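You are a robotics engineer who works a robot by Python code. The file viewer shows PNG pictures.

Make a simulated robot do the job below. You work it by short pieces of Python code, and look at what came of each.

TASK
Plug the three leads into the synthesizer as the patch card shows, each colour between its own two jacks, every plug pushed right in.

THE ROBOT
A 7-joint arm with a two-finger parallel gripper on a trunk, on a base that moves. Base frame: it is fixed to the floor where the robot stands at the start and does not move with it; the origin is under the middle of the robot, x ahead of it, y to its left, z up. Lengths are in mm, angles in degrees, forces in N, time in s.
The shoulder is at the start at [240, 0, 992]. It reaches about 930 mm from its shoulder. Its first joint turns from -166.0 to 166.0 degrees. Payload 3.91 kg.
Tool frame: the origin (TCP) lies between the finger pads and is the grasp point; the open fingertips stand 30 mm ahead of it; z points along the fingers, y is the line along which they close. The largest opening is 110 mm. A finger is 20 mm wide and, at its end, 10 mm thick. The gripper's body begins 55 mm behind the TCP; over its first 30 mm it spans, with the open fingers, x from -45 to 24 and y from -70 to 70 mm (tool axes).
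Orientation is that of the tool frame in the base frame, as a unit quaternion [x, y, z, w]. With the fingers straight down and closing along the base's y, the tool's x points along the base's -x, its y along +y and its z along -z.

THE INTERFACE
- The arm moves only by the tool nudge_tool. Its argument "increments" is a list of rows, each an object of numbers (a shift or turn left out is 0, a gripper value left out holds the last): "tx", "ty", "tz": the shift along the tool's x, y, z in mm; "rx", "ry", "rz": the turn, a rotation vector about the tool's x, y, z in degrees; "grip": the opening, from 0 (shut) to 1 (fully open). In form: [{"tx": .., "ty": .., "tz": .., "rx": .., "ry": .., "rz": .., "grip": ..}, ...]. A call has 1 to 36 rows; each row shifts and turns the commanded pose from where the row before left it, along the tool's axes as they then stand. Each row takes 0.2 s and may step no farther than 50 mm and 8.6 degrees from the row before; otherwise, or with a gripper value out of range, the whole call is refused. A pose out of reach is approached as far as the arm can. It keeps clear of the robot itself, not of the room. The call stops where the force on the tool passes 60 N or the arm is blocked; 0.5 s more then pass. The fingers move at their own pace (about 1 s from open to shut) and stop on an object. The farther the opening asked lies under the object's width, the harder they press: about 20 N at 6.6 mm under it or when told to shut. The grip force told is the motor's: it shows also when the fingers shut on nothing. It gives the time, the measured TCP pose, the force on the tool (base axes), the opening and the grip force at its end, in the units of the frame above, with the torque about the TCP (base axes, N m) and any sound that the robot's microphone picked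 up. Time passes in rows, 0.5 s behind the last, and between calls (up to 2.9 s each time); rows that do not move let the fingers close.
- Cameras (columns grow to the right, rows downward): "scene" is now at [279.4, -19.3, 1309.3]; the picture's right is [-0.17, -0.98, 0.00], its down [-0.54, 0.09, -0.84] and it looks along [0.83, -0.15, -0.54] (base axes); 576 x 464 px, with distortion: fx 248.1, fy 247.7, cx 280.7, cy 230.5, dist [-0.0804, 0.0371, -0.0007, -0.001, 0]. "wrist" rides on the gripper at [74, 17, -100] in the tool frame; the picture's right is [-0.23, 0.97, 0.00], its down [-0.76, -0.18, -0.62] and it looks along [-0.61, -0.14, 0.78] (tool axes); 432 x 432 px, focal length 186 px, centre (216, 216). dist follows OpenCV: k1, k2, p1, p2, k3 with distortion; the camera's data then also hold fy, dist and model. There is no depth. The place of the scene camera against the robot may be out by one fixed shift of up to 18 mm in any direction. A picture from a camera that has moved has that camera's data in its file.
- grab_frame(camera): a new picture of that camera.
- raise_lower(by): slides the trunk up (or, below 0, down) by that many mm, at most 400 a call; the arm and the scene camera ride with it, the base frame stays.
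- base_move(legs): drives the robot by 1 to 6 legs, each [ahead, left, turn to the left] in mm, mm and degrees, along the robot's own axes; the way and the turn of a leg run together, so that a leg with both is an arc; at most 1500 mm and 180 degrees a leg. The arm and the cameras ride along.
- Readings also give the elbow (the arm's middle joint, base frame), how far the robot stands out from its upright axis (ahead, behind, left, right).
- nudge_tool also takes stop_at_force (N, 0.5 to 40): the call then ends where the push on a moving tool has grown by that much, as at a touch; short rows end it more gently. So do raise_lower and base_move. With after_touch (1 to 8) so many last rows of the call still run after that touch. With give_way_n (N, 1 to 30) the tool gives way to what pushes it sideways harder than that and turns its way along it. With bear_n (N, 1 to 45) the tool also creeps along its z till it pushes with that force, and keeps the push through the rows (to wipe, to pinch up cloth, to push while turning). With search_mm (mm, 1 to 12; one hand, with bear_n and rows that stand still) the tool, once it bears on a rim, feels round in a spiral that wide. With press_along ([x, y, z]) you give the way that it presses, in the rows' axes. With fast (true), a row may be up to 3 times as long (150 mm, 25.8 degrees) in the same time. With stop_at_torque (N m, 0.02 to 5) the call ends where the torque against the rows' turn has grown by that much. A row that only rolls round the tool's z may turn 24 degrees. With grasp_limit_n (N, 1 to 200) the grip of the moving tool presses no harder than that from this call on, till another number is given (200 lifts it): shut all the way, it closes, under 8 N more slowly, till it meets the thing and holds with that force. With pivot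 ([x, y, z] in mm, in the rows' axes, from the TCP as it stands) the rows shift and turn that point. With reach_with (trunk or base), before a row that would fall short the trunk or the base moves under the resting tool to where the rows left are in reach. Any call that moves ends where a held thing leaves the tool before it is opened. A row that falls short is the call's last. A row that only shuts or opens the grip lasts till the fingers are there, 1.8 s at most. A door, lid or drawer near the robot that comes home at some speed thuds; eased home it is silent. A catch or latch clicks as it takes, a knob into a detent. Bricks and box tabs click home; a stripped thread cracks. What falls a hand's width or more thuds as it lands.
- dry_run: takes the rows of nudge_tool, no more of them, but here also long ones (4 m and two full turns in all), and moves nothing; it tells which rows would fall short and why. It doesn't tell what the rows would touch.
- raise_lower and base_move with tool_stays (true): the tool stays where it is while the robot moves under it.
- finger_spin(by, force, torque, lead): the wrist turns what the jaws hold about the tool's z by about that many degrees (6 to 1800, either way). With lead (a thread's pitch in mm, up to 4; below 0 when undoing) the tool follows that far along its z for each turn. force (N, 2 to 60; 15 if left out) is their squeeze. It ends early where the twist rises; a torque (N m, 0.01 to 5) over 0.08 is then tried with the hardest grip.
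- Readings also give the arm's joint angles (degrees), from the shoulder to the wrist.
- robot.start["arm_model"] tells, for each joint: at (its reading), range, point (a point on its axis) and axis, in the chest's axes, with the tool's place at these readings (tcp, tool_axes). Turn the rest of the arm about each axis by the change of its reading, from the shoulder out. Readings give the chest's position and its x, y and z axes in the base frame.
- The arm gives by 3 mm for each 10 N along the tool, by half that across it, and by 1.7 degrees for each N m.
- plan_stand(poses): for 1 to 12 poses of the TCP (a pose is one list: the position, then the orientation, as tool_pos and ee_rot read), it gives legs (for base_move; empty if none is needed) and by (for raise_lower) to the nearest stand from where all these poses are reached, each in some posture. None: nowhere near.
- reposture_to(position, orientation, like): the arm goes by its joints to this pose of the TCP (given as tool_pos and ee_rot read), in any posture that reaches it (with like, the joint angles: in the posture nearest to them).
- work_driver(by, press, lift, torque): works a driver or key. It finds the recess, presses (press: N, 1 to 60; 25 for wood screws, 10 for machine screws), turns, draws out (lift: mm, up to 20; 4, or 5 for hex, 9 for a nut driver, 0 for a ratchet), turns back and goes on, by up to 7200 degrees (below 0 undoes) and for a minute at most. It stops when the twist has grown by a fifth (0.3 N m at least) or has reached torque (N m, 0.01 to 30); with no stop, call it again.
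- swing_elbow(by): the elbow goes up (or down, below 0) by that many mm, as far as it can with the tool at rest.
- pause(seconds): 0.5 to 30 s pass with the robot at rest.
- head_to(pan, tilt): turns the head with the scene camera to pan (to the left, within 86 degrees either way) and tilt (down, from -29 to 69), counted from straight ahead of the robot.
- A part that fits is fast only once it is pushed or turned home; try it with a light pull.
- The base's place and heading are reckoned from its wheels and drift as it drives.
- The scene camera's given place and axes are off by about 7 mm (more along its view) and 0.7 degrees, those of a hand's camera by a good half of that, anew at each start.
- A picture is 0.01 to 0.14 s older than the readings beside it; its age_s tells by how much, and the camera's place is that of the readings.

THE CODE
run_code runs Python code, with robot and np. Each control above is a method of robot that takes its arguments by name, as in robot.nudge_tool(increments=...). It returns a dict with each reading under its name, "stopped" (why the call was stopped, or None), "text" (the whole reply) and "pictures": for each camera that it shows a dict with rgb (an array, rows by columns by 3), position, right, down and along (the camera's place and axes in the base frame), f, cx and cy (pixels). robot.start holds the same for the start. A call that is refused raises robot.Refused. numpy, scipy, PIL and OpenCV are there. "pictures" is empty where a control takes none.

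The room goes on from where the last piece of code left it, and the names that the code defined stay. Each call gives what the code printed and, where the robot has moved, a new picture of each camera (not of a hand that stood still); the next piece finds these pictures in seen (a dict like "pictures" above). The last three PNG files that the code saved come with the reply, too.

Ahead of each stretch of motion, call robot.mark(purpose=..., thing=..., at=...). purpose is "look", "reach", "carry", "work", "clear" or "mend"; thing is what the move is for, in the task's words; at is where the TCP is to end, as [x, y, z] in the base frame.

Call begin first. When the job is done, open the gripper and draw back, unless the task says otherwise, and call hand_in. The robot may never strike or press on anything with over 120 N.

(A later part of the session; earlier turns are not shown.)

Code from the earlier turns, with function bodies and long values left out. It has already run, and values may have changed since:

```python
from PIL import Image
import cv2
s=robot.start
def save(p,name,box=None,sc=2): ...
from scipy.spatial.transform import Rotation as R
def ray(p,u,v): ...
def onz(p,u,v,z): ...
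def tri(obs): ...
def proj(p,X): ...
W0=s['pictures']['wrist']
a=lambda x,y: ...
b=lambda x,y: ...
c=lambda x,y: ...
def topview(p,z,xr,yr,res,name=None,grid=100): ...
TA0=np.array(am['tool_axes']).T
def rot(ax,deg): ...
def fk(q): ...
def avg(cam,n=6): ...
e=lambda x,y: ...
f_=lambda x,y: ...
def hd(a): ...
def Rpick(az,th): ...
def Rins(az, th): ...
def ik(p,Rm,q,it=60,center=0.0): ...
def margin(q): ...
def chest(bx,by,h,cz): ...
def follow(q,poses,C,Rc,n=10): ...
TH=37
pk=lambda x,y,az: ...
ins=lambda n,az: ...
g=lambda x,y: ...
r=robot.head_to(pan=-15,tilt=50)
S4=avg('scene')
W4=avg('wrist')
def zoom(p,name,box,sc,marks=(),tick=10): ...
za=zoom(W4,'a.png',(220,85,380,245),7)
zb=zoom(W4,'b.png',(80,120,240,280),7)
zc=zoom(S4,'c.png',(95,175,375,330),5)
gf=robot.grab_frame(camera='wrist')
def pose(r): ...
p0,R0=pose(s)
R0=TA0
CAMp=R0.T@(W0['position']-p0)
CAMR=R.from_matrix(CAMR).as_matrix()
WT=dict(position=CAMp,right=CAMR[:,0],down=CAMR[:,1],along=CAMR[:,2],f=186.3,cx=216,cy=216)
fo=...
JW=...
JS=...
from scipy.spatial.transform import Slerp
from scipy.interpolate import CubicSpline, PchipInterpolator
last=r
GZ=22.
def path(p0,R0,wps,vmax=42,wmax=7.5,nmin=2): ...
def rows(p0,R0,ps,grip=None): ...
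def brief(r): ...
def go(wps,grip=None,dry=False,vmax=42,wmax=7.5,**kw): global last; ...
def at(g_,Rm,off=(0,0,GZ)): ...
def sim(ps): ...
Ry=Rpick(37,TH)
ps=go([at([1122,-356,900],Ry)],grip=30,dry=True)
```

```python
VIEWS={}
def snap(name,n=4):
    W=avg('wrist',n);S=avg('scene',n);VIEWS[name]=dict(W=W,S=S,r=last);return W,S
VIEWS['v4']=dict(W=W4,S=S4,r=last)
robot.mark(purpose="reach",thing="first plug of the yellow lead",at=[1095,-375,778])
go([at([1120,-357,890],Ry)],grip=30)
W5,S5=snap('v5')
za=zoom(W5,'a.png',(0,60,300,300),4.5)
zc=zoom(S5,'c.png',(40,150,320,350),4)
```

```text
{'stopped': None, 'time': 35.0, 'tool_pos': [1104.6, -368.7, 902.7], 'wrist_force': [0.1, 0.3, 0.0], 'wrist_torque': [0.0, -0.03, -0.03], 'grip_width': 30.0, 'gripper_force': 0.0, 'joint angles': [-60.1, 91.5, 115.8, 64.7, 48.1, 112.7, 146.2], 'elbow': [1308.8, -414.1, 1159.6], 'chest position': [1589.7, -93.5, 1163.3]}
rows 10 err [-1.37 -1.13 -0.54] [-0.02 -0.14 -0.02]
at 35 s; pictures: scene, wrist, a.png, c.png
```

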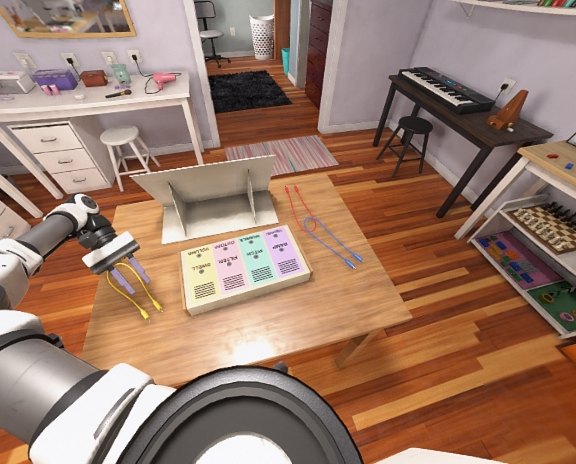

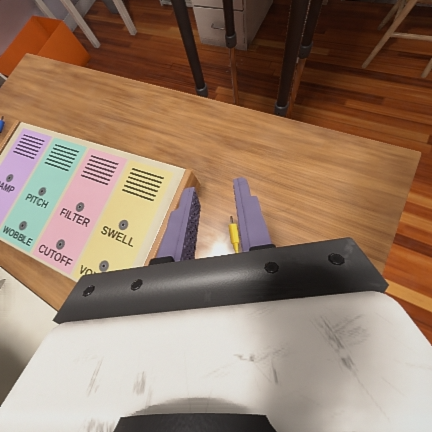

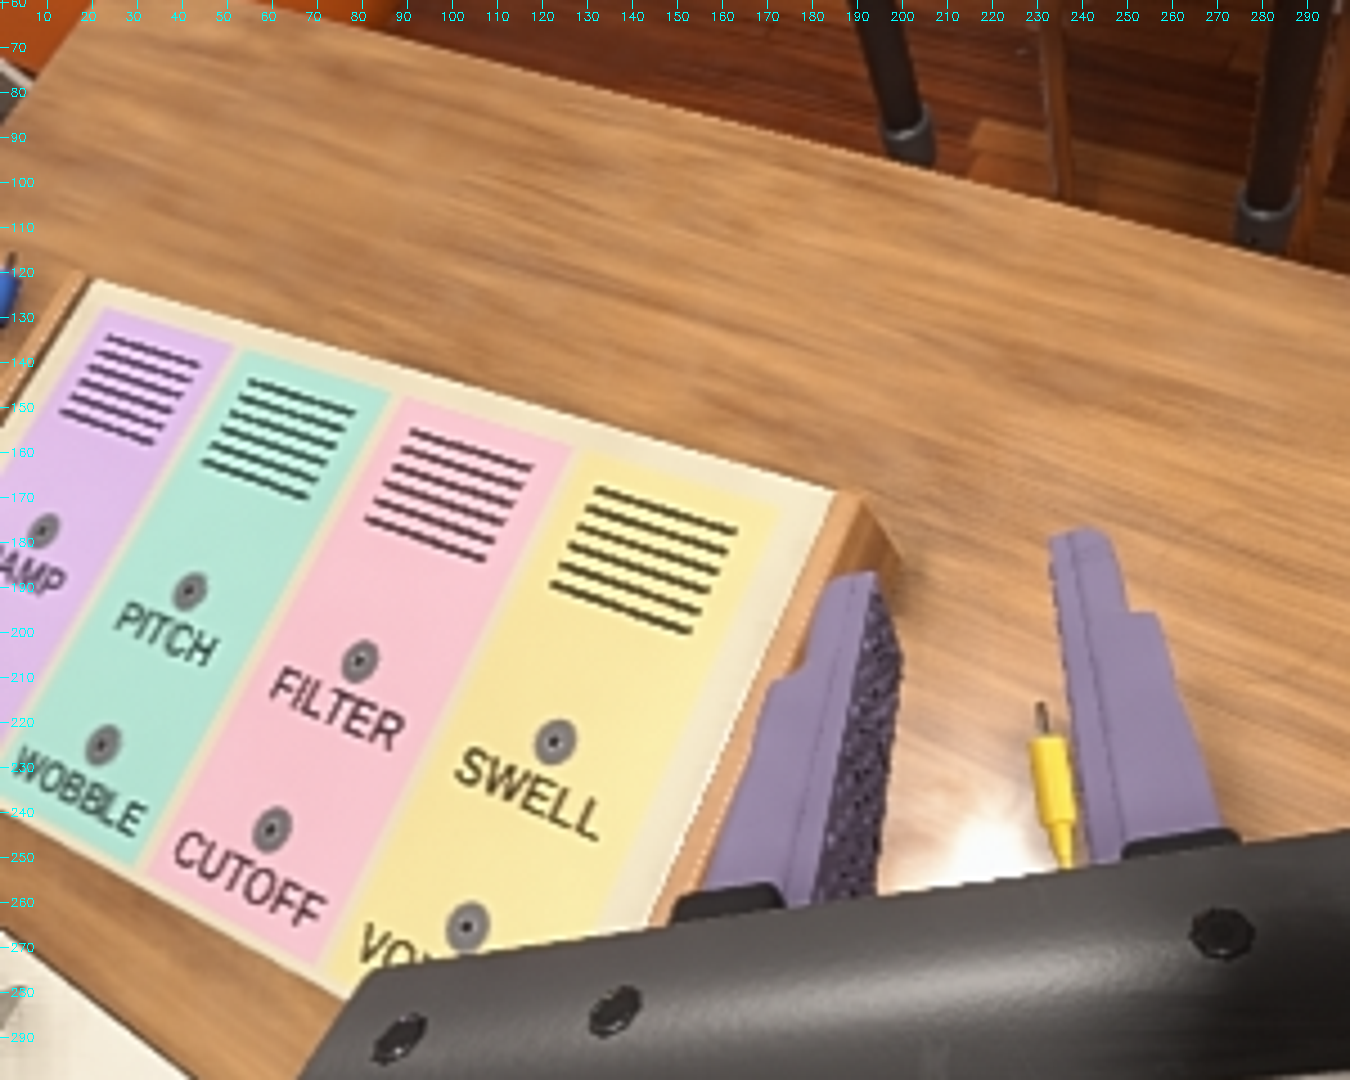

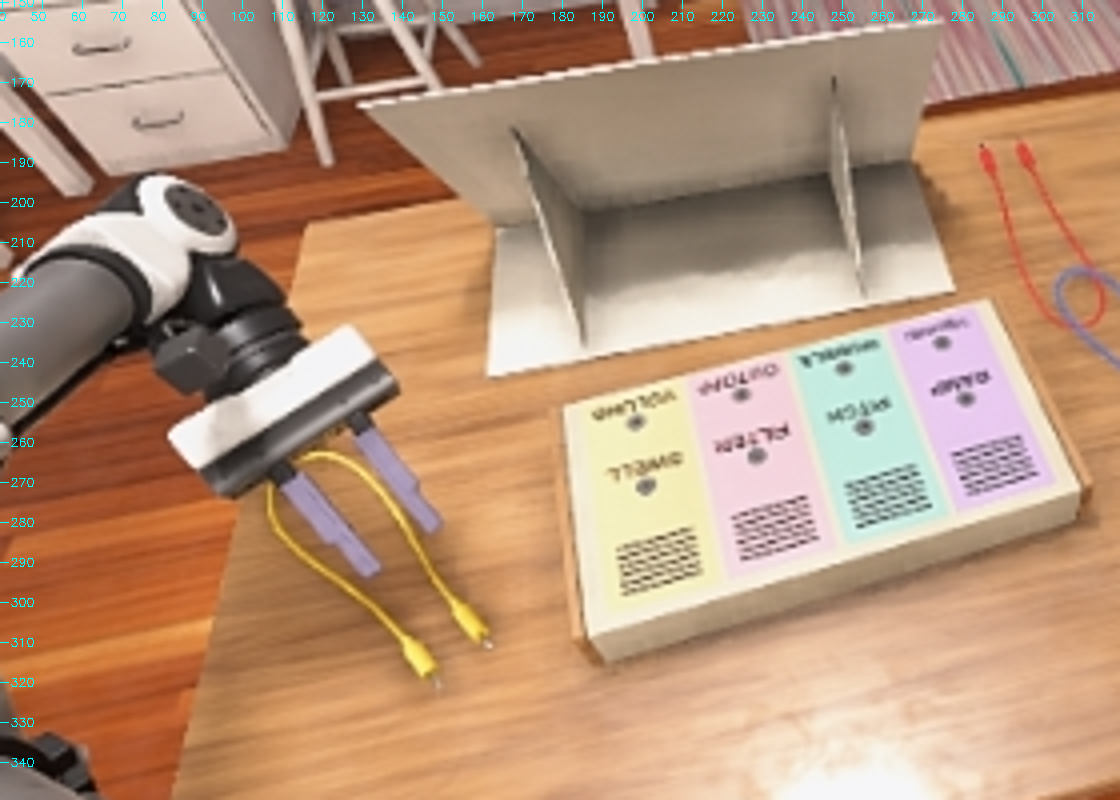

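```python
from scipy.optimize import least_squares
OBS=[]  # (pic, kind, name, u, v, sigma)
def add(n,o,sg=.4): OBS.append((o[0],'S' if 'dist' in o[0] else 'W',n,o[1],o[2],sg))
za4=lambda x,y:(W4,220+x/7-.5,85+y/7-.5); zb4=lambda x,y:(W4,80+x/7-.5,120+y/7-.5); zc4=lambda x,y:(S4,95+x/5-.5,175+y/5-.5)
for n in JW: add(n,JW[n],.3); add(n,JS[n],.3)
for n,uv in dict(RAMP=(43,530),PITCH=(189,591),WOBBLE=(103,745),FILTER=(359,661),CUTOFF=(271,829),SWELL=(554,741),VOLUME=(467,927)).items(): add(n,za(*uv),.3)
add('cBL',za(93,279));add('cBL',zb4(454,202));add('cBL',zc4(1075,487))
add('cBR',za(835,492));add('cBR',za4(398,162));add('cBR',zc4(459,669))
add('cFL',zb4(660,601));add('cFL',zc4(962,249));add('cFR',za4(434,663));add('cFR',zc4(430,382))
add('ytip',za(1041,704),.5);add('ytip',za4(583,184),.6);add('ytip',zc4(338,684),.6)
add('ymid',za(1053,781),.5);add('ymid',za4(618,241),.6);add('ymid',zc4(314,654),.6)
add('btip',za(13,255),.6);add('btip',zb4(137,232),.6);add('btip',zc4(1303,470),.6)
add('tBL',(W4,25,88.3),1);add('tBL',(S4,411.3,317.5),1);add('tBL',(W5,26,54),1)
add('card1',zb4(735,632));add('card1',zc4(919,237));add('card2',za4(468,756),.7);add('card2',zc4(333,347))
# points fixed in the tool: (pic or None for wrist, tool pose, sx, y, u, v)
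FO=[(None,None,X[0]/10,X[1],*uv) for X,uv in fo]
FO+=[(None,None,1,-15,*za(876,573)[1:]),(None,None,-1,-15,*za(903,660)[1:]),(None,None,1,15,*za(1049,538)[1:])]
FO+=[(S5,pose(last),1,15,*zc(381,568)[1:]),(S5,pose(last),1,-15,*zc(426,535)[1:])]
def cor(p,c):
    M=np.c_[p['right'],p['down'],p['along']]; M2=M@R.from_rotvec(np.radians(c[3:6])).as_matrix()
    q=dict(p); q['position']=p['position']+M@c[:3]; q['right'],q['down'],q['along']=M2.T; q['f']=p['f']*(1+c[6]/100)
    if 'fy' in p: q['fy']=p['fy']*(1+c[6]/100)
    return q
def BA(verbose=True,fs=.5,vs=(.5,.08)):
    global CW,CS,PTS,FW
    names=sorted({o[2] for o in OBS}); X0=np.array([tri([(o[0],o[3],o[4]) for o in OBS if o[2]==n])[0] for n in names])
    pics={id(o[0]):o[0] for o in OBS}; wid=[k for k,p in pics.items() if 'dist' not in p]; nv=len(wid)*6
    def res(x):
        cw,cs,fw,fz,zj=x[:7],x[7:14],x[14],x[15],x[16]; dv=x[17:17+nv].reshape(-1,6); P=dict(zip(names,x[17+nv:].reshape(-1,3))); out=[]
        cp={k:cor(p,cs) if 'dist' in p else cor(p,cw+np.r_[dv[wid.index(k)],0]) for k,p in pics.items()}
        for p,k,n,u,v,sg in OBS: out+=list((proj(cp[id(p)],P[n])-[u,v])/sg)
        wt=cor(WT,cw)
        for p,tp,sx,y,u,v in FO:
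            X=np.array([sx*fw,y,fz])
            out+=list(((proj(wt,X) if p is None else proj(cor(p,cs),tp[0]+tp[1]@X))-[u,v])/.6)
        out+=list(cw/[3,3,4,.5,.5,.5,fs])+list(cs/[12,12,14,.7,.7,.7,fs])+[(fw-9.5)/1,(fz-30)/.7]+list((dv/([vs[0]]*3+[vs[1]]*3)).ravel())
        out+=[(P[n][2]-zj)/.3 for n in JW]
        return np.array(out)
    x0=np.r_[np.zeros(14),10,30,810,np.zeros(nv),X0.ravel()]; so=least_squares(res,x0,loss='soft_l1',f_scale=2); x=so.x
    sd=np.sqrt(np.diag(np.linalg.inv(so.jac.T@so.jac)))
    CW,CS,FW=x[:7],x[7:14],x[14:17]; PTS=dict(zip(names,x[17+nv:].reshape(-1,3))); SD=dict(zip(names,sd[17+nv:].reshape(-1,3)))
    rr=res(x); print('cost',so.cost,'n',len(rr)-len(x),'CW',CW,sd[:7],'\nCS',CS,'finger/z',FW)
    if verbose:
        for n in names: print(n,PTS[n],SD[n])
        print('finger res',rr[2*len(OBS):2*len(OBS)+2*len(FO)]); print(x[17:17+nv].reshape(-1,6))
        print([(o[2],o[1],rr[2*i:2*i+2]) for i,o in enumerate(OBS) if np.abs(rr[2*i:2*i+2]).max()>2])
BA(False,fs=3);BA()
```

```text
cost 47.16442363060052 n 69 CW [ 1.72 -2.54 -3.27  0.05 -0.14 -0.52  0.35] [0.41 0.78 1.47 0.25 0.12 0.18 0.8 ] 
CS [-4.59 -1.95 11.41 -0.41  1.44  0.01  0.92] finger/z [  9.34  29.92 796.49]
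cost 47.35781448990555 n 69 CW [ 1.76 -2.69 -2.83 -0.01 -0.15 -0.52  0.05] [0.4  0.68 1.05 0.21 0.12 0.18 0.41] 
CS [-4.84 -1.59 15.87 -0.36  1.49 -0.01  0.09] finger/z [  9.34  29.91 796.62]
CUTOFF [ 976.17 -153.47  796.59] [1.64 0.99 1.42]
FILTER [1035.5  -145.34  796.64] [1.39 1.   1.41]
PITCH [1023.78  -62.2   796.64] [1.62 1.3  1.42]
RAMP [1012.42   20.19  796.62] [1.88 1.66 1.44]
SQUARE [953.1   11.54 796.62] [2.28 1.67 1.44]
SWELL [1047.37 -227.68  796.67] [1.18 0.78 1.41]
VOLUME [ 987.85 -236.13  796.58] [1.43 0.77 1.42]
WOBBLE [964.58 -70.77 796.57] [1.88 1.3  1.43]
btip [1102.36  247.98  752.43] [2.55 3.84 2.7 ]
cBL [1107.94   87.58  796.81] [1.83 2.2  1.8 ]
cBR [1157.76 -267.15  797.08] [0.96 0.88 1.53]
cFL [905.32  63.21 787.85] [7.3  3.5  9.39]
cFR [ 959.46 -294.24  793.35] [ 7.46  3.71 11.24]
card1 [854.12  43.36 748.12] [ 9.78  3.75 12.17]
card2 [ 824.89 -404.25  677.85] [21.53 11.73 28.  ]
tBL [1281.33  357.04  741.92] [2.4  5.62 3.83]
ymid [1112.69 -364.09  752.85] [1.15 0.93 2.77]
ytip [1133.84 -348.26  752.64] [1.13 0.94 2.53]
finger res [ 0.09 -0.63  0.21  0.2   0.01  0.21 -0.42  0.68  0.74 -0.09  1.34 -1.11
 -1.28  0.47  0.46 -0.43  0.42 -0.31]
[[-0.17 -0.04  0.1   0.01 -0.01 -0.03]
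 [-0.08  0.07 -0.11 -0.02 -0.02  0.03]]
[('card2', 'W', array([18.3 ,  0.27]))]
at 35 s; pictures: none, as the robot has not moved
```

```python
OBS=[o for o in OBS if o[2]!='card2']; BA(False); print(PTS['ymid'],PTS['ytip'])
W5c=cor(W5,CW)
zp=zoom(W5c,'a.png',(210,205,260,260),18,tick=5)
```

```text
cost 12.20742082566944 n 68 CW [ 1.82 -2.61 -3.03  0.03 -0.17 -0.51  0.18] [0.4  0.68 1.06 0.21 0.12 0.18 0.42] 
CS [ 3.45 -1.18 17.08 -0.34  0.9   0.12 -0.03] finger/z [  9.34  29.97 796.73]
[1112.81 -364.13  753.22] [1133.95 -348.29  752.84]
at 35 s; pictures: a.png
```

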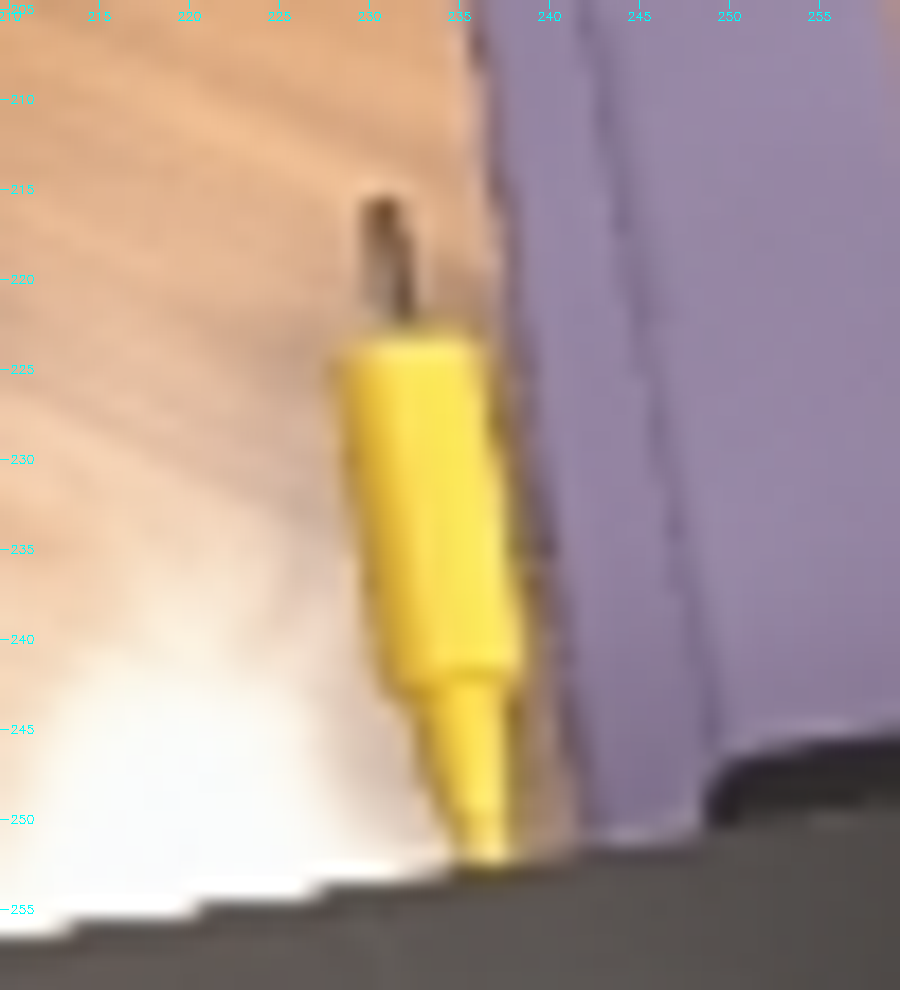

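```python
def plug(zf,fl,fr,rl,rr_,tip,z):
    A,B,C_,D,T=[onz(*zf(*x),z) for x in (fl,fr,rl,rr_,tip)]; F=(A+B)/2;Rr=(C_+D)/2
    az=lambda d:np.degrees(np.arctan2(d[1],d[0]))
    print('front',F,'rear',Rr,'tip',T,'dia',np.linalg.norm(A-B).round(1),np.linalg.norm(C_-D).round(1),'len',np.linalg.norm(F-Rr).round(1),'pin',np.linalg.norm(T-F).round(1),'az',az(F-Rr).round(1),az(T-Rr).round(1))
    return F,Rr,T,az(T-Rr)
F,Rr,T,az=plug(zp,(329,362),(489,348),(382,700),(527,682),(381,198),753)
CO=(-9.4,0,30)
Ry=Rpick(az,TH); G=F-18*hd(az)
go([at([G[0],G[1],772],Ry,CO)],vmax=30)
W6,S6=snap('v6')
zp=zoom(W6,'a.png',(170,160,270,260),10,marks=[],tick=5)
```

```text
front [1124.03 -356.22  753.  ] rear [1101.45 -372.55  753.  ] tip [1134.76 -347.81  753.  ] dia 13.3 11.8 len 27.9 pin 13.6 az 35.9 36.6
{'stopped': None, 'time': 36.4, 'tool_pos': [1095.6, -378.7, 796.5], 'wrist_force': [0.1, -0.2, -0.4], 'wrist_torque': [0.01, -0.01, 0.02], 'grip_width': 30.0, 'gripper_force': 0.0, 'joint angles': [-52.5, 79.9, 118.9, 46.9, 55.6, 110.6, 155.9], 'elbow': [1273.9, -381.5, 1079.6], 'chest position': [1589.5, -93.7, 1163.2]}
rows 5 err [ 0.71 -0.84 -1.06] [-0.13  0.2  -0.16]
at 36 s; pictures: scene, wrist, a.png
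```

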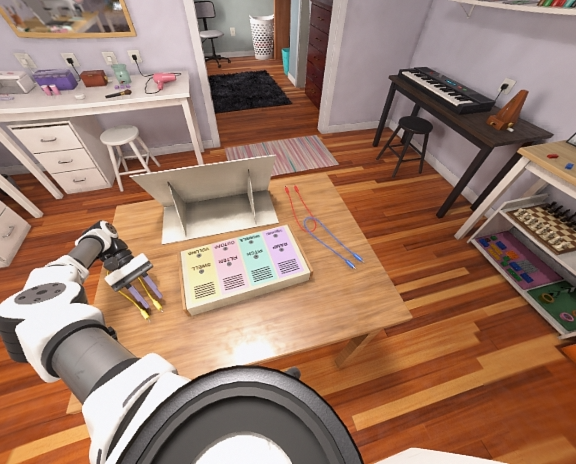

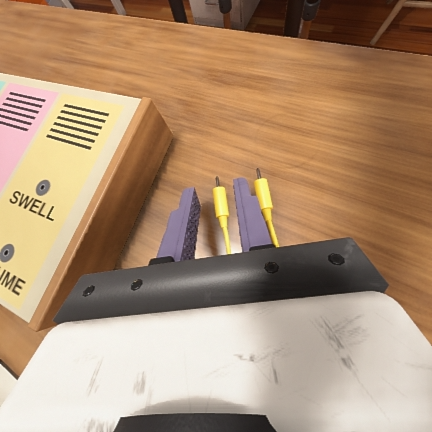

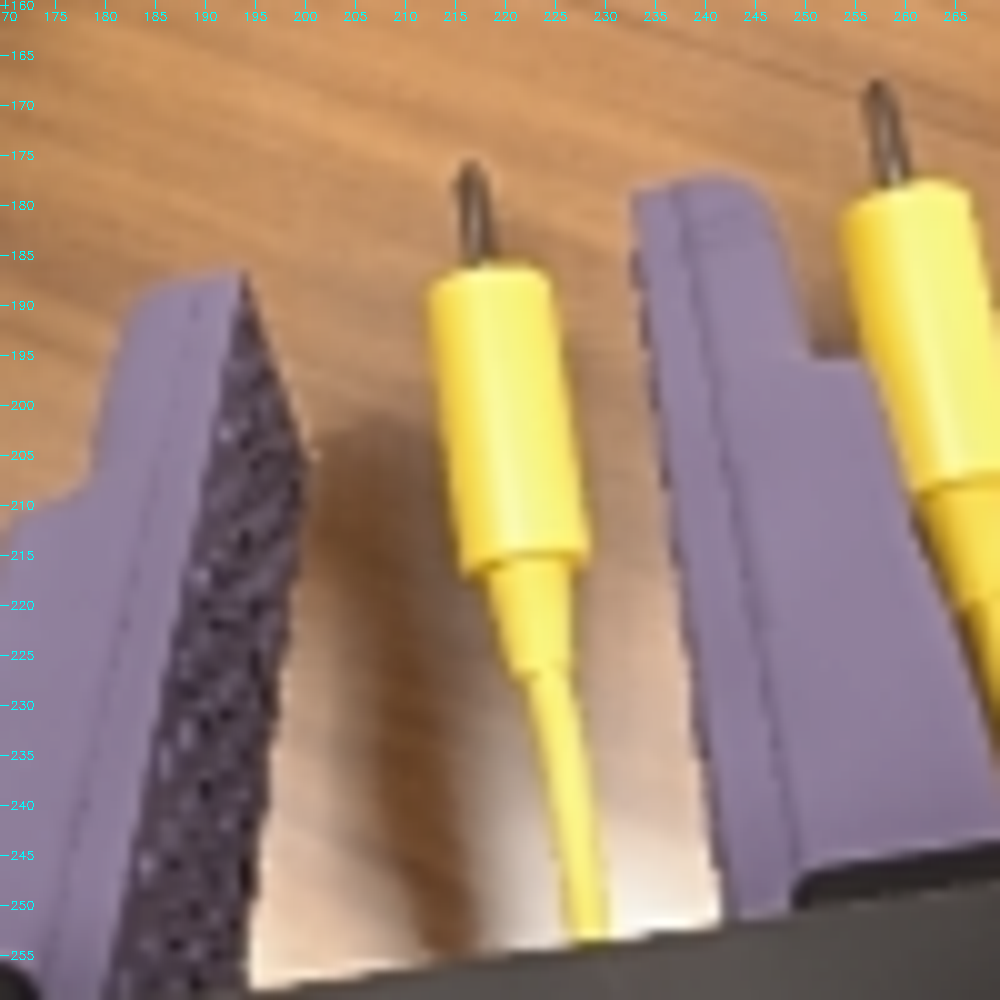

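```python
add('ytip',zp(470,160),.5); add('ymid',zp(507,423),.5)
za=zoom(W6,'a.png',(0,85,185,270),6,marks=[])
W6c=cor(W6,CW)
for n in ['SWELL','VOLUME','cBR','ytip','ymid']: print(n,proj(W6c,PTS[n]))
def findjack(p,n,rad=3):
    u,v=proj(cor(p,CW),PTS[n]); g_=np.asarray(p['rgb'],float).mean(2); u0,v0=int(round(u)),int(round(v))
    sub=g_[v0-rad:v0+rad+1,u0-rad:u0+rad+1]; j,i=np.unravel_index(cv2.GaussianBlur(sub,(0,0),.7).argmin(),sub.shape); u1,v1=u0-rad+i,v0-rad+j
    sub=g_[v1-3:v1+4,u1-3:u1+4]; w=np.clip((np.median(sub)*.8+sub.min()*.2)-sub,0,None); yy,xx=np.mgrid[-3:4,-3:4]
    return (p,u1+(w*xx).sum()/w.sum(),v1+(w*yy).sum()/w.sum())
for n in ['SWELL','VOLUME']: print(n,findjack(W6,n)[1:])
```

```text
SWELL [ 43.11 186.28]
VOLUME [  7.45 251.07]
cBR [142.05  98.62]
ytip [216.13 176.59]
ymid [219.79 201.46]
SWELL (np.float64(41.98076676496987), np.float64(186.80459033209385))
VOLUME (np.float64(5.7067472306143), np.float64(252.35236656596174))
at 36 s; pictures: a.png
```

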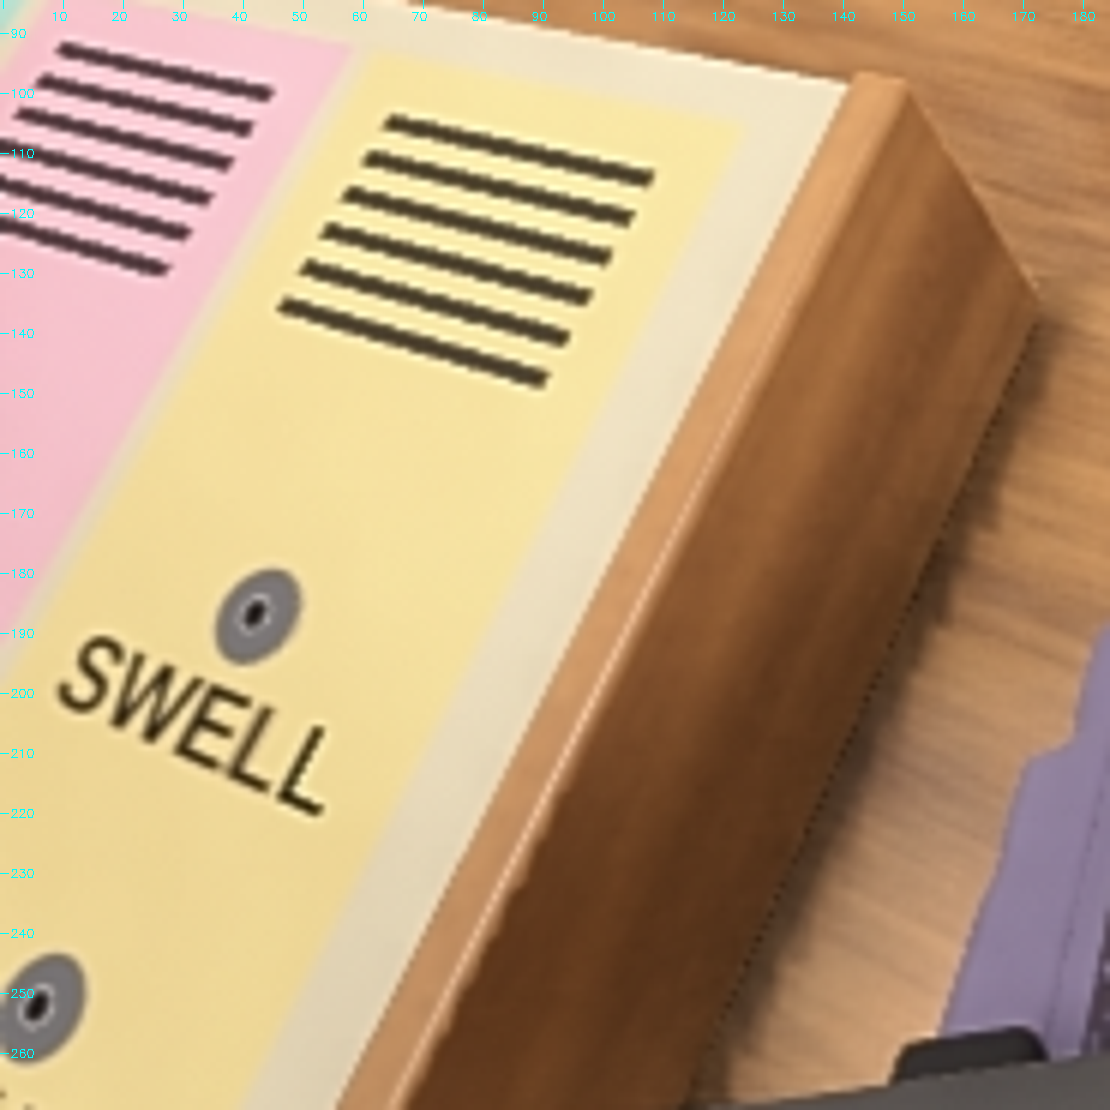

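```python
for n in ['SWELL','VOLUME']: add(n,findjack(W6,n),.35)
add('cBR',za(847,87),.5)
BA(False); print(PTS['ymid'],PTS['ytip'])
W6c=cor(W6,CW); zq=lambda x,y:(W6c,*zp(x,y)[1:])
zpl=PTS['ymid'][2]
F,Rr,T,az=plug(zq,(426,292),(548,276),(462,577),(591,553),(470,160),zpl)
print('twin',onz(*zq(877,80),zpl),onz(*zq(904,200),zpl),onz(*zq(975,488),zpl))
Ry=Rpick(az,TH); G=F-18*hd(az)
p,Rm=pose(last); print('corner now',p+Rm@CO,'goal',G)
go([at([G[0],G[1],760],Ry,CO),at([G[0],G[1],zpl-8],Ry,CO)],vmax=2.5,stop_at_force=3)
p,Rm=pose(last); print('corner now',p+Rm@CO)
W7,S7=snap('v7')
zp=zoom(W7,'a.png',(165,140,265,240),10,marks=[],tick=5)
```

```text
cost 15.464637755296076 n 78 CW [ 1.74 -2.79 -2.66 -0.02 -0.15 -0.43  0.03] [0.38 0.62 1.01 0.18 0.11 0.18 0.39] 
CS [ 4.43 -0.38 17.53 -0.27  0.81  0.17 -0.07] finger/z [  9.34  29.99 797.32]
[1112.7  -364.57  753.63] [1134.26 -348.72  754.68]
front [1124.11 -356.22  753.63] rear [1101.24 -373.03  753.63] tip [1134.86 -348.42  753.63] dia 12.0 12.3 len 28.4 pin 13.3 az 36.3 36.2
twin [1158.18 -380.67  753.63] [1148.11 -388.33  753.63] [1125.62 -406.12  753.63]
corner now [1110.23 -367.89  770.86] goal [1109.59 -366.86  753.63]
{'stopped': "stopped in row 11: the force on the tool changed by as much as was asked; the commanded pose now lies on the row's line, as far along as the tool got", 'time': 39.1, 'tool_pos': [1095.8, -377.4, 775.6], 'wrist_force': [0.5, -0.1, 0.8], 'wrist_torque': [-0.01, -0.02, 0.03], 'grip_width': 30.0, 'gripper_force': 0.1, 'joint angles': [-50.8, 77.5, 119.3, 43.1, 56.7, 110.1, 157.9], 'elbow': [1266.8, -373.6, 1063.6], 'chest position': [1589.6, -93.6, 1163.2]}
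  > stopped in row 11: the force on the tool changed by as much as was asked; the commanded pose now lies on the row's line, as far along as the tool got
rows 11 err [0.98 0.27 4.41] [-0.13  0.2   0.22]
corner now [1110.43 -366.59  749.96]
at 39 s; pictures: scene, wrist, a.png
```

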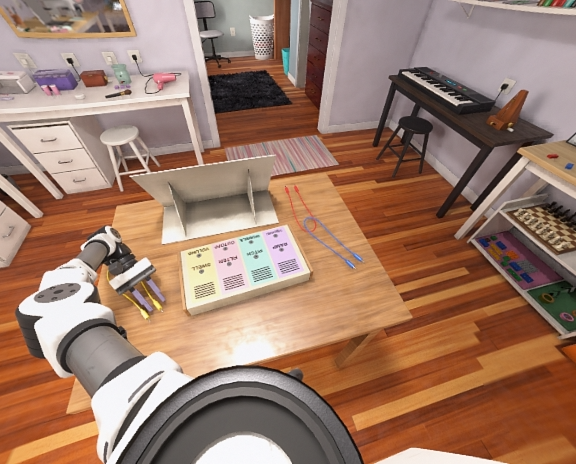

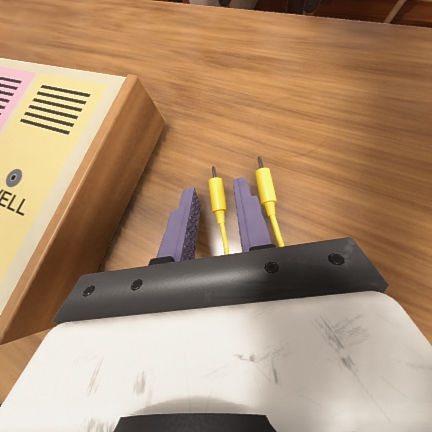

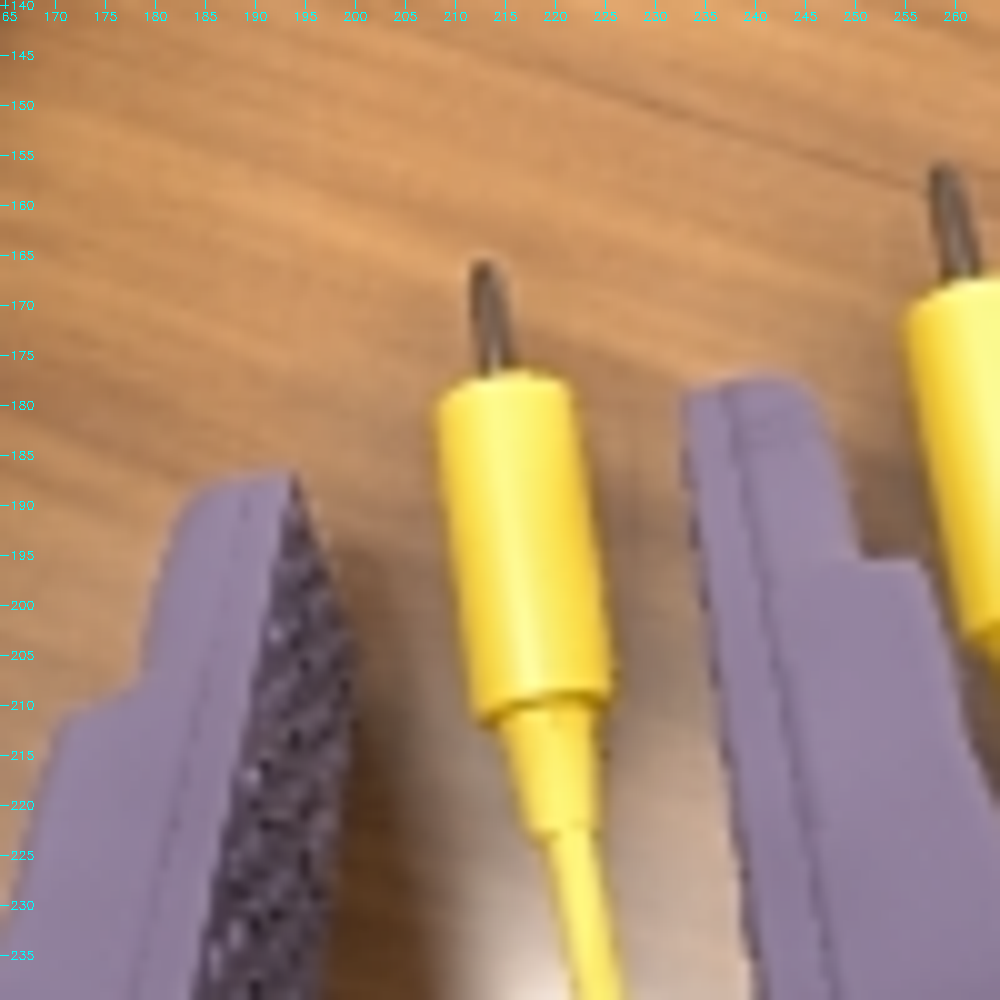

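```python
add('ytip',zp(484,260),.5); add('ymid',zp(525,556),.5); add('SWELL',findjack(W7,'SWELL'),.35)
BA(False); print(PTS['ymid'],PTS['ytip'])
last=robot.nudge_tool(increments=[{'grip':0}]); brief(last)
W8,S8=snap('v8')
zp=zoom(W8,'a.png',(185,150,255,240),11,marks=[],tick=5)
```

```text
cost 17.404072953661256 n 84 CW [ 1.63 -2.67 -2.59  0.03 -0.11 -0.45 -0.01] [0.38 0.6  0.99 0.17 0.11 0.17 0.38] 
CS [ 4.98 -0.98 17.95 -0.34  0.75  0.18 -0.1 ] finger/z [  9.33  30.01 797.18]
[1113.09 -364.92  753.26] [1134.79 -349.1   754.8 ]
{'stopped': None, 'time': 39.8, 'tool_pos': [1095.8, -377.4, 775.6], 'wrist_force': [0.0, 0.3, -0.5], 'wrist_torque': [-0.03, -0.03, 0.06], 'grip_width': 10.8, 'gripper_force': 19.9, 'joint angles': [-50.8, 77.5, 119.3, 43.1, 56.7, 110.1, 157.9], 'elbow': [1265.9, -372.5, 1066.7], 'chest position': [1589.6, -93.7, 1163.2]}
  > mean force: [-0.46, 0.24, -0.09]
at 40 s; pictures: scene, wrist, a.png
```

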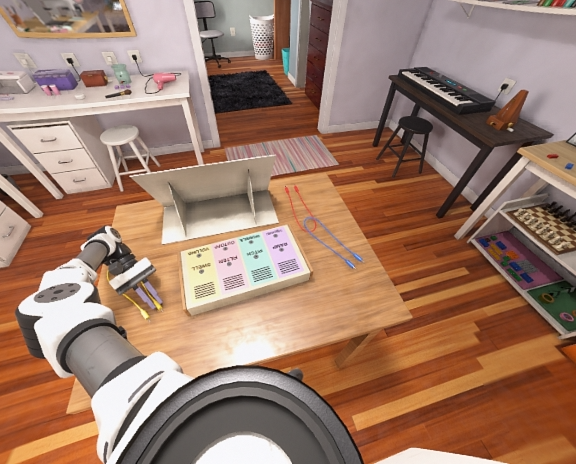

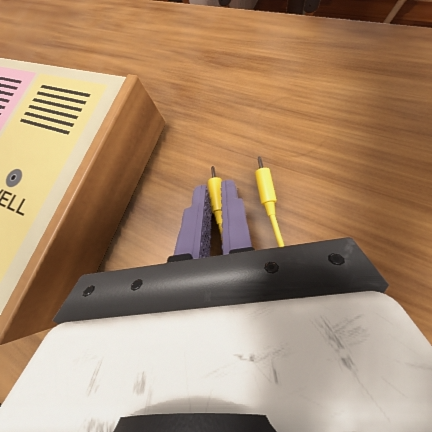

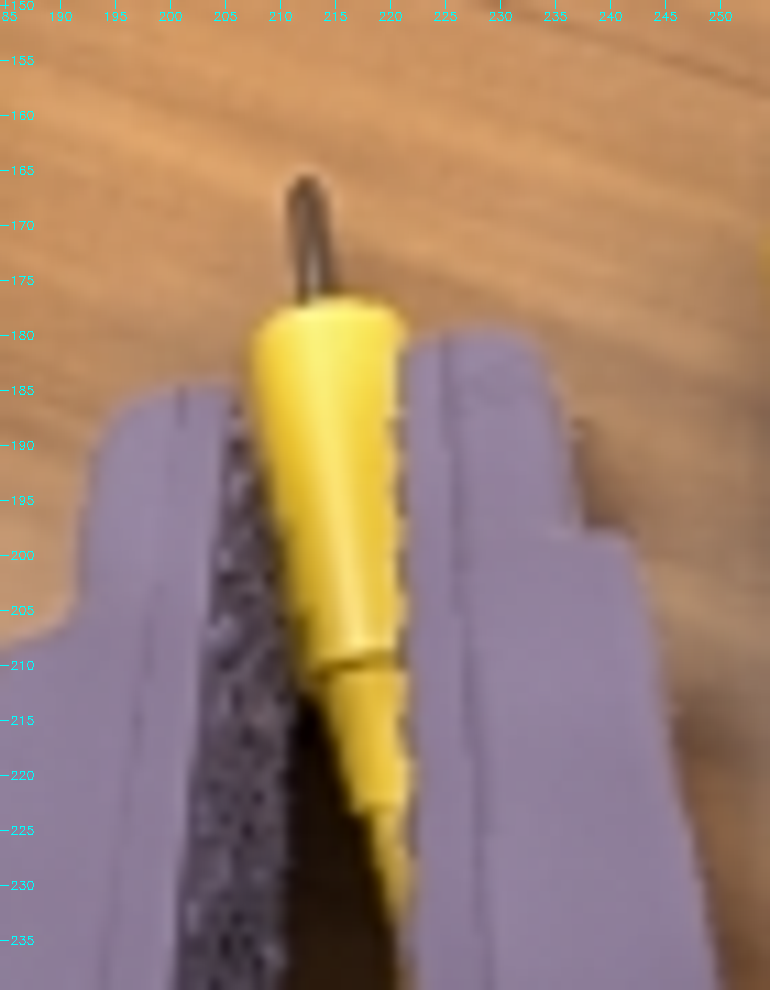

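```python
ZP=754.5
p,Rm=pose(last); W8c=cor(W8,CW)
TIP=Rm.T@(onz(W8c,*zp(305,177)[1:],ZP)-p); print('tip in tool',TIP, 'uv',zp(305,177)[1:])
def mix(Ra,Rb,t): return Ra@R.from_rotvec(t*R.from_matrix(Ra.T@Rb).as_rotvec()).as_matrix()
Ri=Rins(20,TH); Jk=PTS['WOBBLE']
wp=[at([1128,-345,815],mix(Rm,Ri,.12),TIP),at([1055,-225,845],mix(Rm,Ri,.6),TIP),at(Jk+[0,0,20],Ri,TIP)]
ps=go(wp,dry=True,vmax=30,wmax=6); sim(ps)
robot.mark(purpose="carry",thing="yellow plug to the WOBBLE jack",at=[float(x) for x in at(Jk-[0,0,13],Ri,TIP)[0]])
go(wp,vmax=30,wmax=6)
W9,S9=snap('v9')
zp=zoom(cor(W9,CW),'a.png',(170,120,260,220),10,marks=[Jk],tick=5)
zc=zoom(S9,'c.png',(80,180,320,350),5)
```

```text
tip in tool [12.6   0.74 51.44] uv (212.22727272727272, 165.5909090909091)
17 every row is in reach
2 True [-61.  88. 115.  67.  57. 101. 149.] tcp [1092. -370.  844.] wrist [ 981. -452.  995.] elb [1311. -415. 1136.]
5 True [-68.  93. 108.  89.  67.  88. 138.] tcp [1078. -331.  877.] wrist [1011. -384. 1063.] elb [1351. -436. 1174.]
8 True [-69.  93. 102. 106.  83.  78. 122.] tcp [1056. -262.  895.] wrist [1041. -283. 1098.] elb [1358. -439. 1176.]
11 True [-64.  91. 101. 118. 106.  74. 104.] tcp [1030. -188.  894.] wrist [1072. -180. 1095.] elb [1329. -426. 1160.]
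14 True [-51.  87. 106. 122. 131.  78.  84.] tcp [ 999. -102.  877.] wrist [1095.  -68. 1055.] elb [1259. -379. 1138.]
16 True [-43.  87. 110. 120. 141.  81.  77.] tcp [985. -64. 866.] wrist [1101.  -21. 1030.] elb [1225. -346. 1130.]
{'stopped': None, 'time': 43.6, 'tool_pos': [984.0, -62.5, 866.3], 'wrist_force': [0.2, 0.2, -0.2], 'wrist_torque': [0.03, -0.02, -0.01], 'grip_width': 10.8, 'gripper_force': 20.2, 'joint angles': [-37.4, 100.2, 118.1, 120.4, 134.4, 70.7, 66.5], 'elbow': [1204.7, -319.0, 1210.1], 'chest position': [1589.8, -92.6, 1162.4]}
rows 17 err [-0.57  1.07  0.5 ] [ 0.09 -0.19 -0.23]
at 44 s; pictures: scene, wrist, a.png, c.png
```

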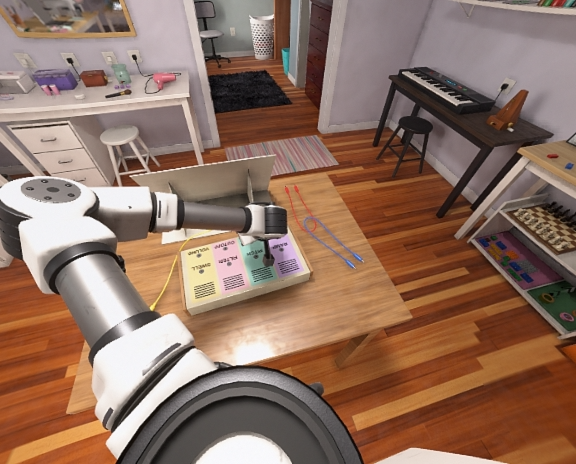

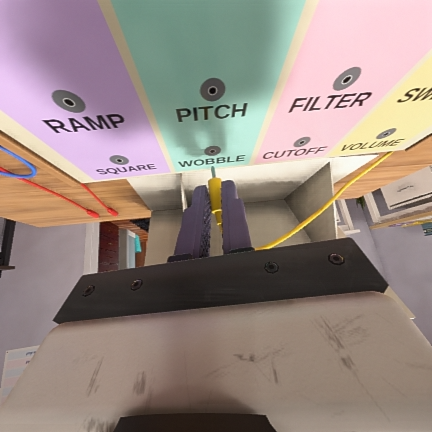

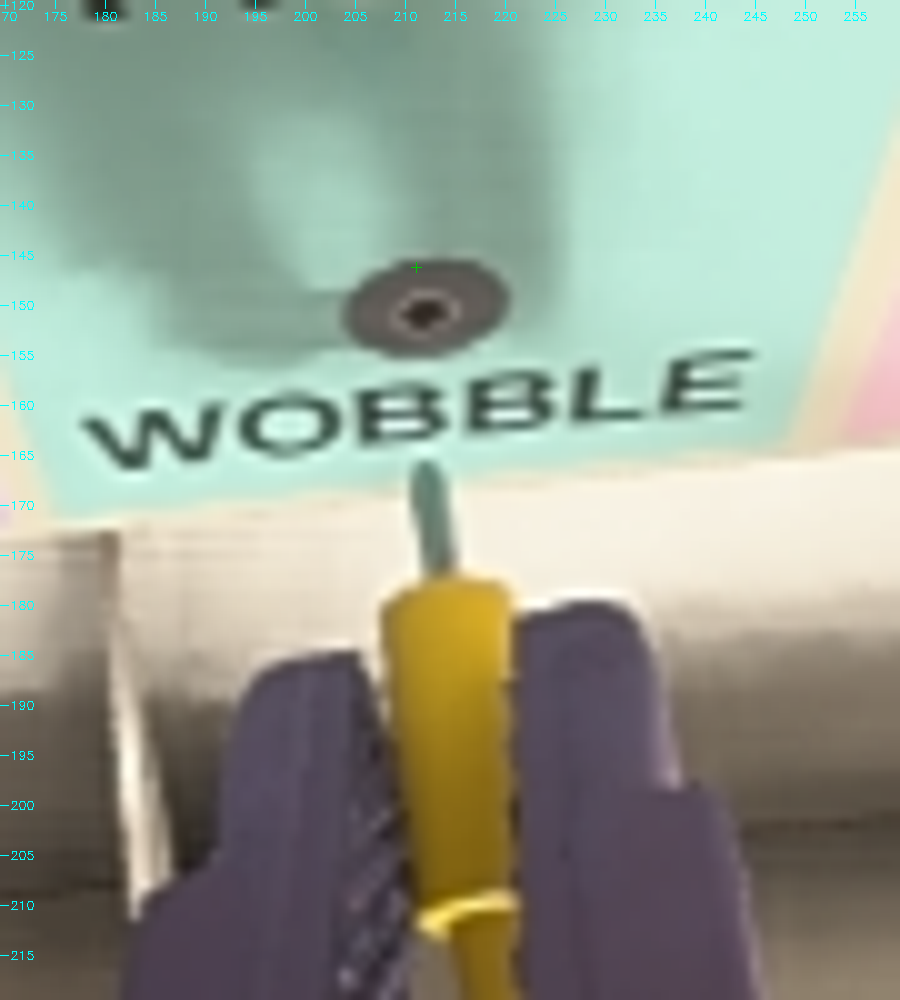

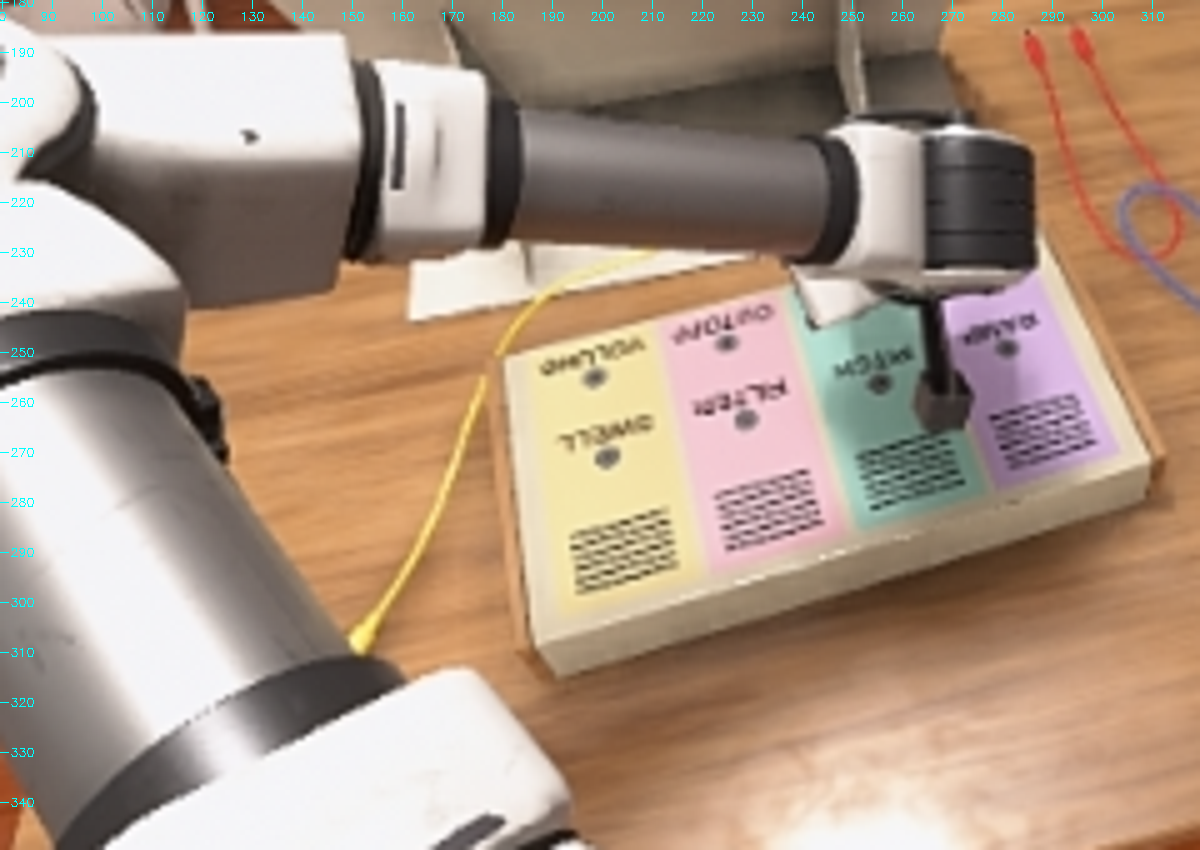

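```python
def hole(p,u,v,rad=3,w_=3):
    g_=np.asarray(p['rgb'],float).mean(2); u0,v0=int(round(u)),int(round(v))
    sub=cv2.GaussianBlur(g_,(0,0),w_*.3)[v0-rad:v0+rad+1,u0-rad:u0+rad+1]; j,i=np.unravel_index(sub.argmin(),sub.shape); u1,v1=u0-rad+i,v0-rad+j
    sub=g_[v1-w_:v1+w_+1,u1-w_:u1+w_+1]; w=np.clip((np.median(sub)*.75+sub.min()*.25)-sub,0,None); yy,xx=np.mgrid[-w_:w_+1,-w_:w_+1]
    return (p,float(u1+(w*xx).sum()/w.sum()),float(v1+(w*yy).sum()/w.sum()))
mk=[]
for n,(u,v,w_) in dict(RAMP=(68,101,6),PITCH=(212,90,6),FILTER=(346,79,6),SQUARE=(119,160,3),WOBBLE=(212,151,3),CUTOFF=(301,142,3),VOLUME=(387,133,3)).items():
    o=hole(W9,u,v,3,w_); print(n,o[1:],proj(cor(W9,CW),PTS[n])); add(n,o,.3); mk.append(o[1:])
BA()
zoom(W9,'a.png',(40,55,410,185),3.7,marks=mk);
```

```text
RAMP (68.62961249277039, 102.013996529786) [61.58 93.27]
PITCH (212.0778483127297, 90.28800534580688) [209.76  81.59]
FILTER (346.3551899047383, 79.31498206111593) [347.75  70.29]
SQUARE (118.91186958736628, 160.2409577177789) [116.07 155.75]
WOBBLE (211.96642066420665, 150.86457564575645) [211.17 146.3 ]
CUTOFF (301.46351490236384, 141.98663926002055) [301.89 137.3 ]
VOLUME (385.6401967673928, 133.61489810260014) [388.04 128.82]
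cost 25.468461570099247 n 98 CW [ 1.47 -2.61 -4.64 -0.17 -0.07 -0.52  0.01] [0.33 0.58 0.75 0.14 0.09 0.14 0.33] 
CS [ 4.37  0.61 17.16 -0.05  0.72  0.13 -0.15] finger/z [  9.46  29.16 799.12]
CUTOFF [ 975.21 -154.82  799.16] [0.74 0.53 0.77]
FILTER [1034.56 -146.77  799.24] [0.61 0.53 0.75]
PITCH [1022.84  -63.67  799.12] [0.77 0.52 0.76]
RAMP [1011.37   18.56  799.07] [1.   0.76 0.8 ]
SQUARE [951.91  10.3  799.14] [1.33 0.78 0.79]
SWELL [1046.45 -228.87  799.1 ] [0.52 0.58 0.75]
VOLUME [ 986.64 -237.19  799.08] [0.6  0.53 0.79]
WOBBLE [963.46 -71.89 799.03] [0.95 0.56 0.77]
btip [1100.94  245.78  754.5 ] [1.81 2.7  2.  ]
cBL [1106.72   86.58  798.55] [1.2  1.4  1.24]
cBR [1156.58 -267.69  798.9 ] [0.61 0.76 0.89]
cFL [906.35  60.62 793.43] [6.63 2.87 8.63]
cFR [ 959.47 -295.43  797.83] [ 7.2   3.66 10.89]
card1 [857.72  39.7  757.4 ] [ 8.84  3.06 11.05]
tBL [1279.35  353.96  743.98] [1.99 4.16 3.07]
ymid [1112.04 -365.5   755.04] [0.67 0.68 1.73]
ytip [1133.74 -349.62  756.49] [0.74 0.74 1.52]
finger res [-0.69 -0.25 -0.57  0.67  0.9   0.13  0.52  0.73  1.13 -0.02  1.75 -0.93
 -1.33  0.66  0.93 -0.25  0.82 -0.01]
[[ 0.07  0.07  0.28 -0.02  0.05 -0.01]
 [ 0.04  0.03 -0.76 -0.   -0.08  0.01]
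 [ 0.16 -0.19 -0.03  0.01  0.01  0.03]
 [-0.79  0.24 -0.04 -0.02 -0.05 -0.01]
 [-0.16 -1.   -0.37  0.07  0.02 -0.03]]
[]
at 44 s; pictures: a.png
```

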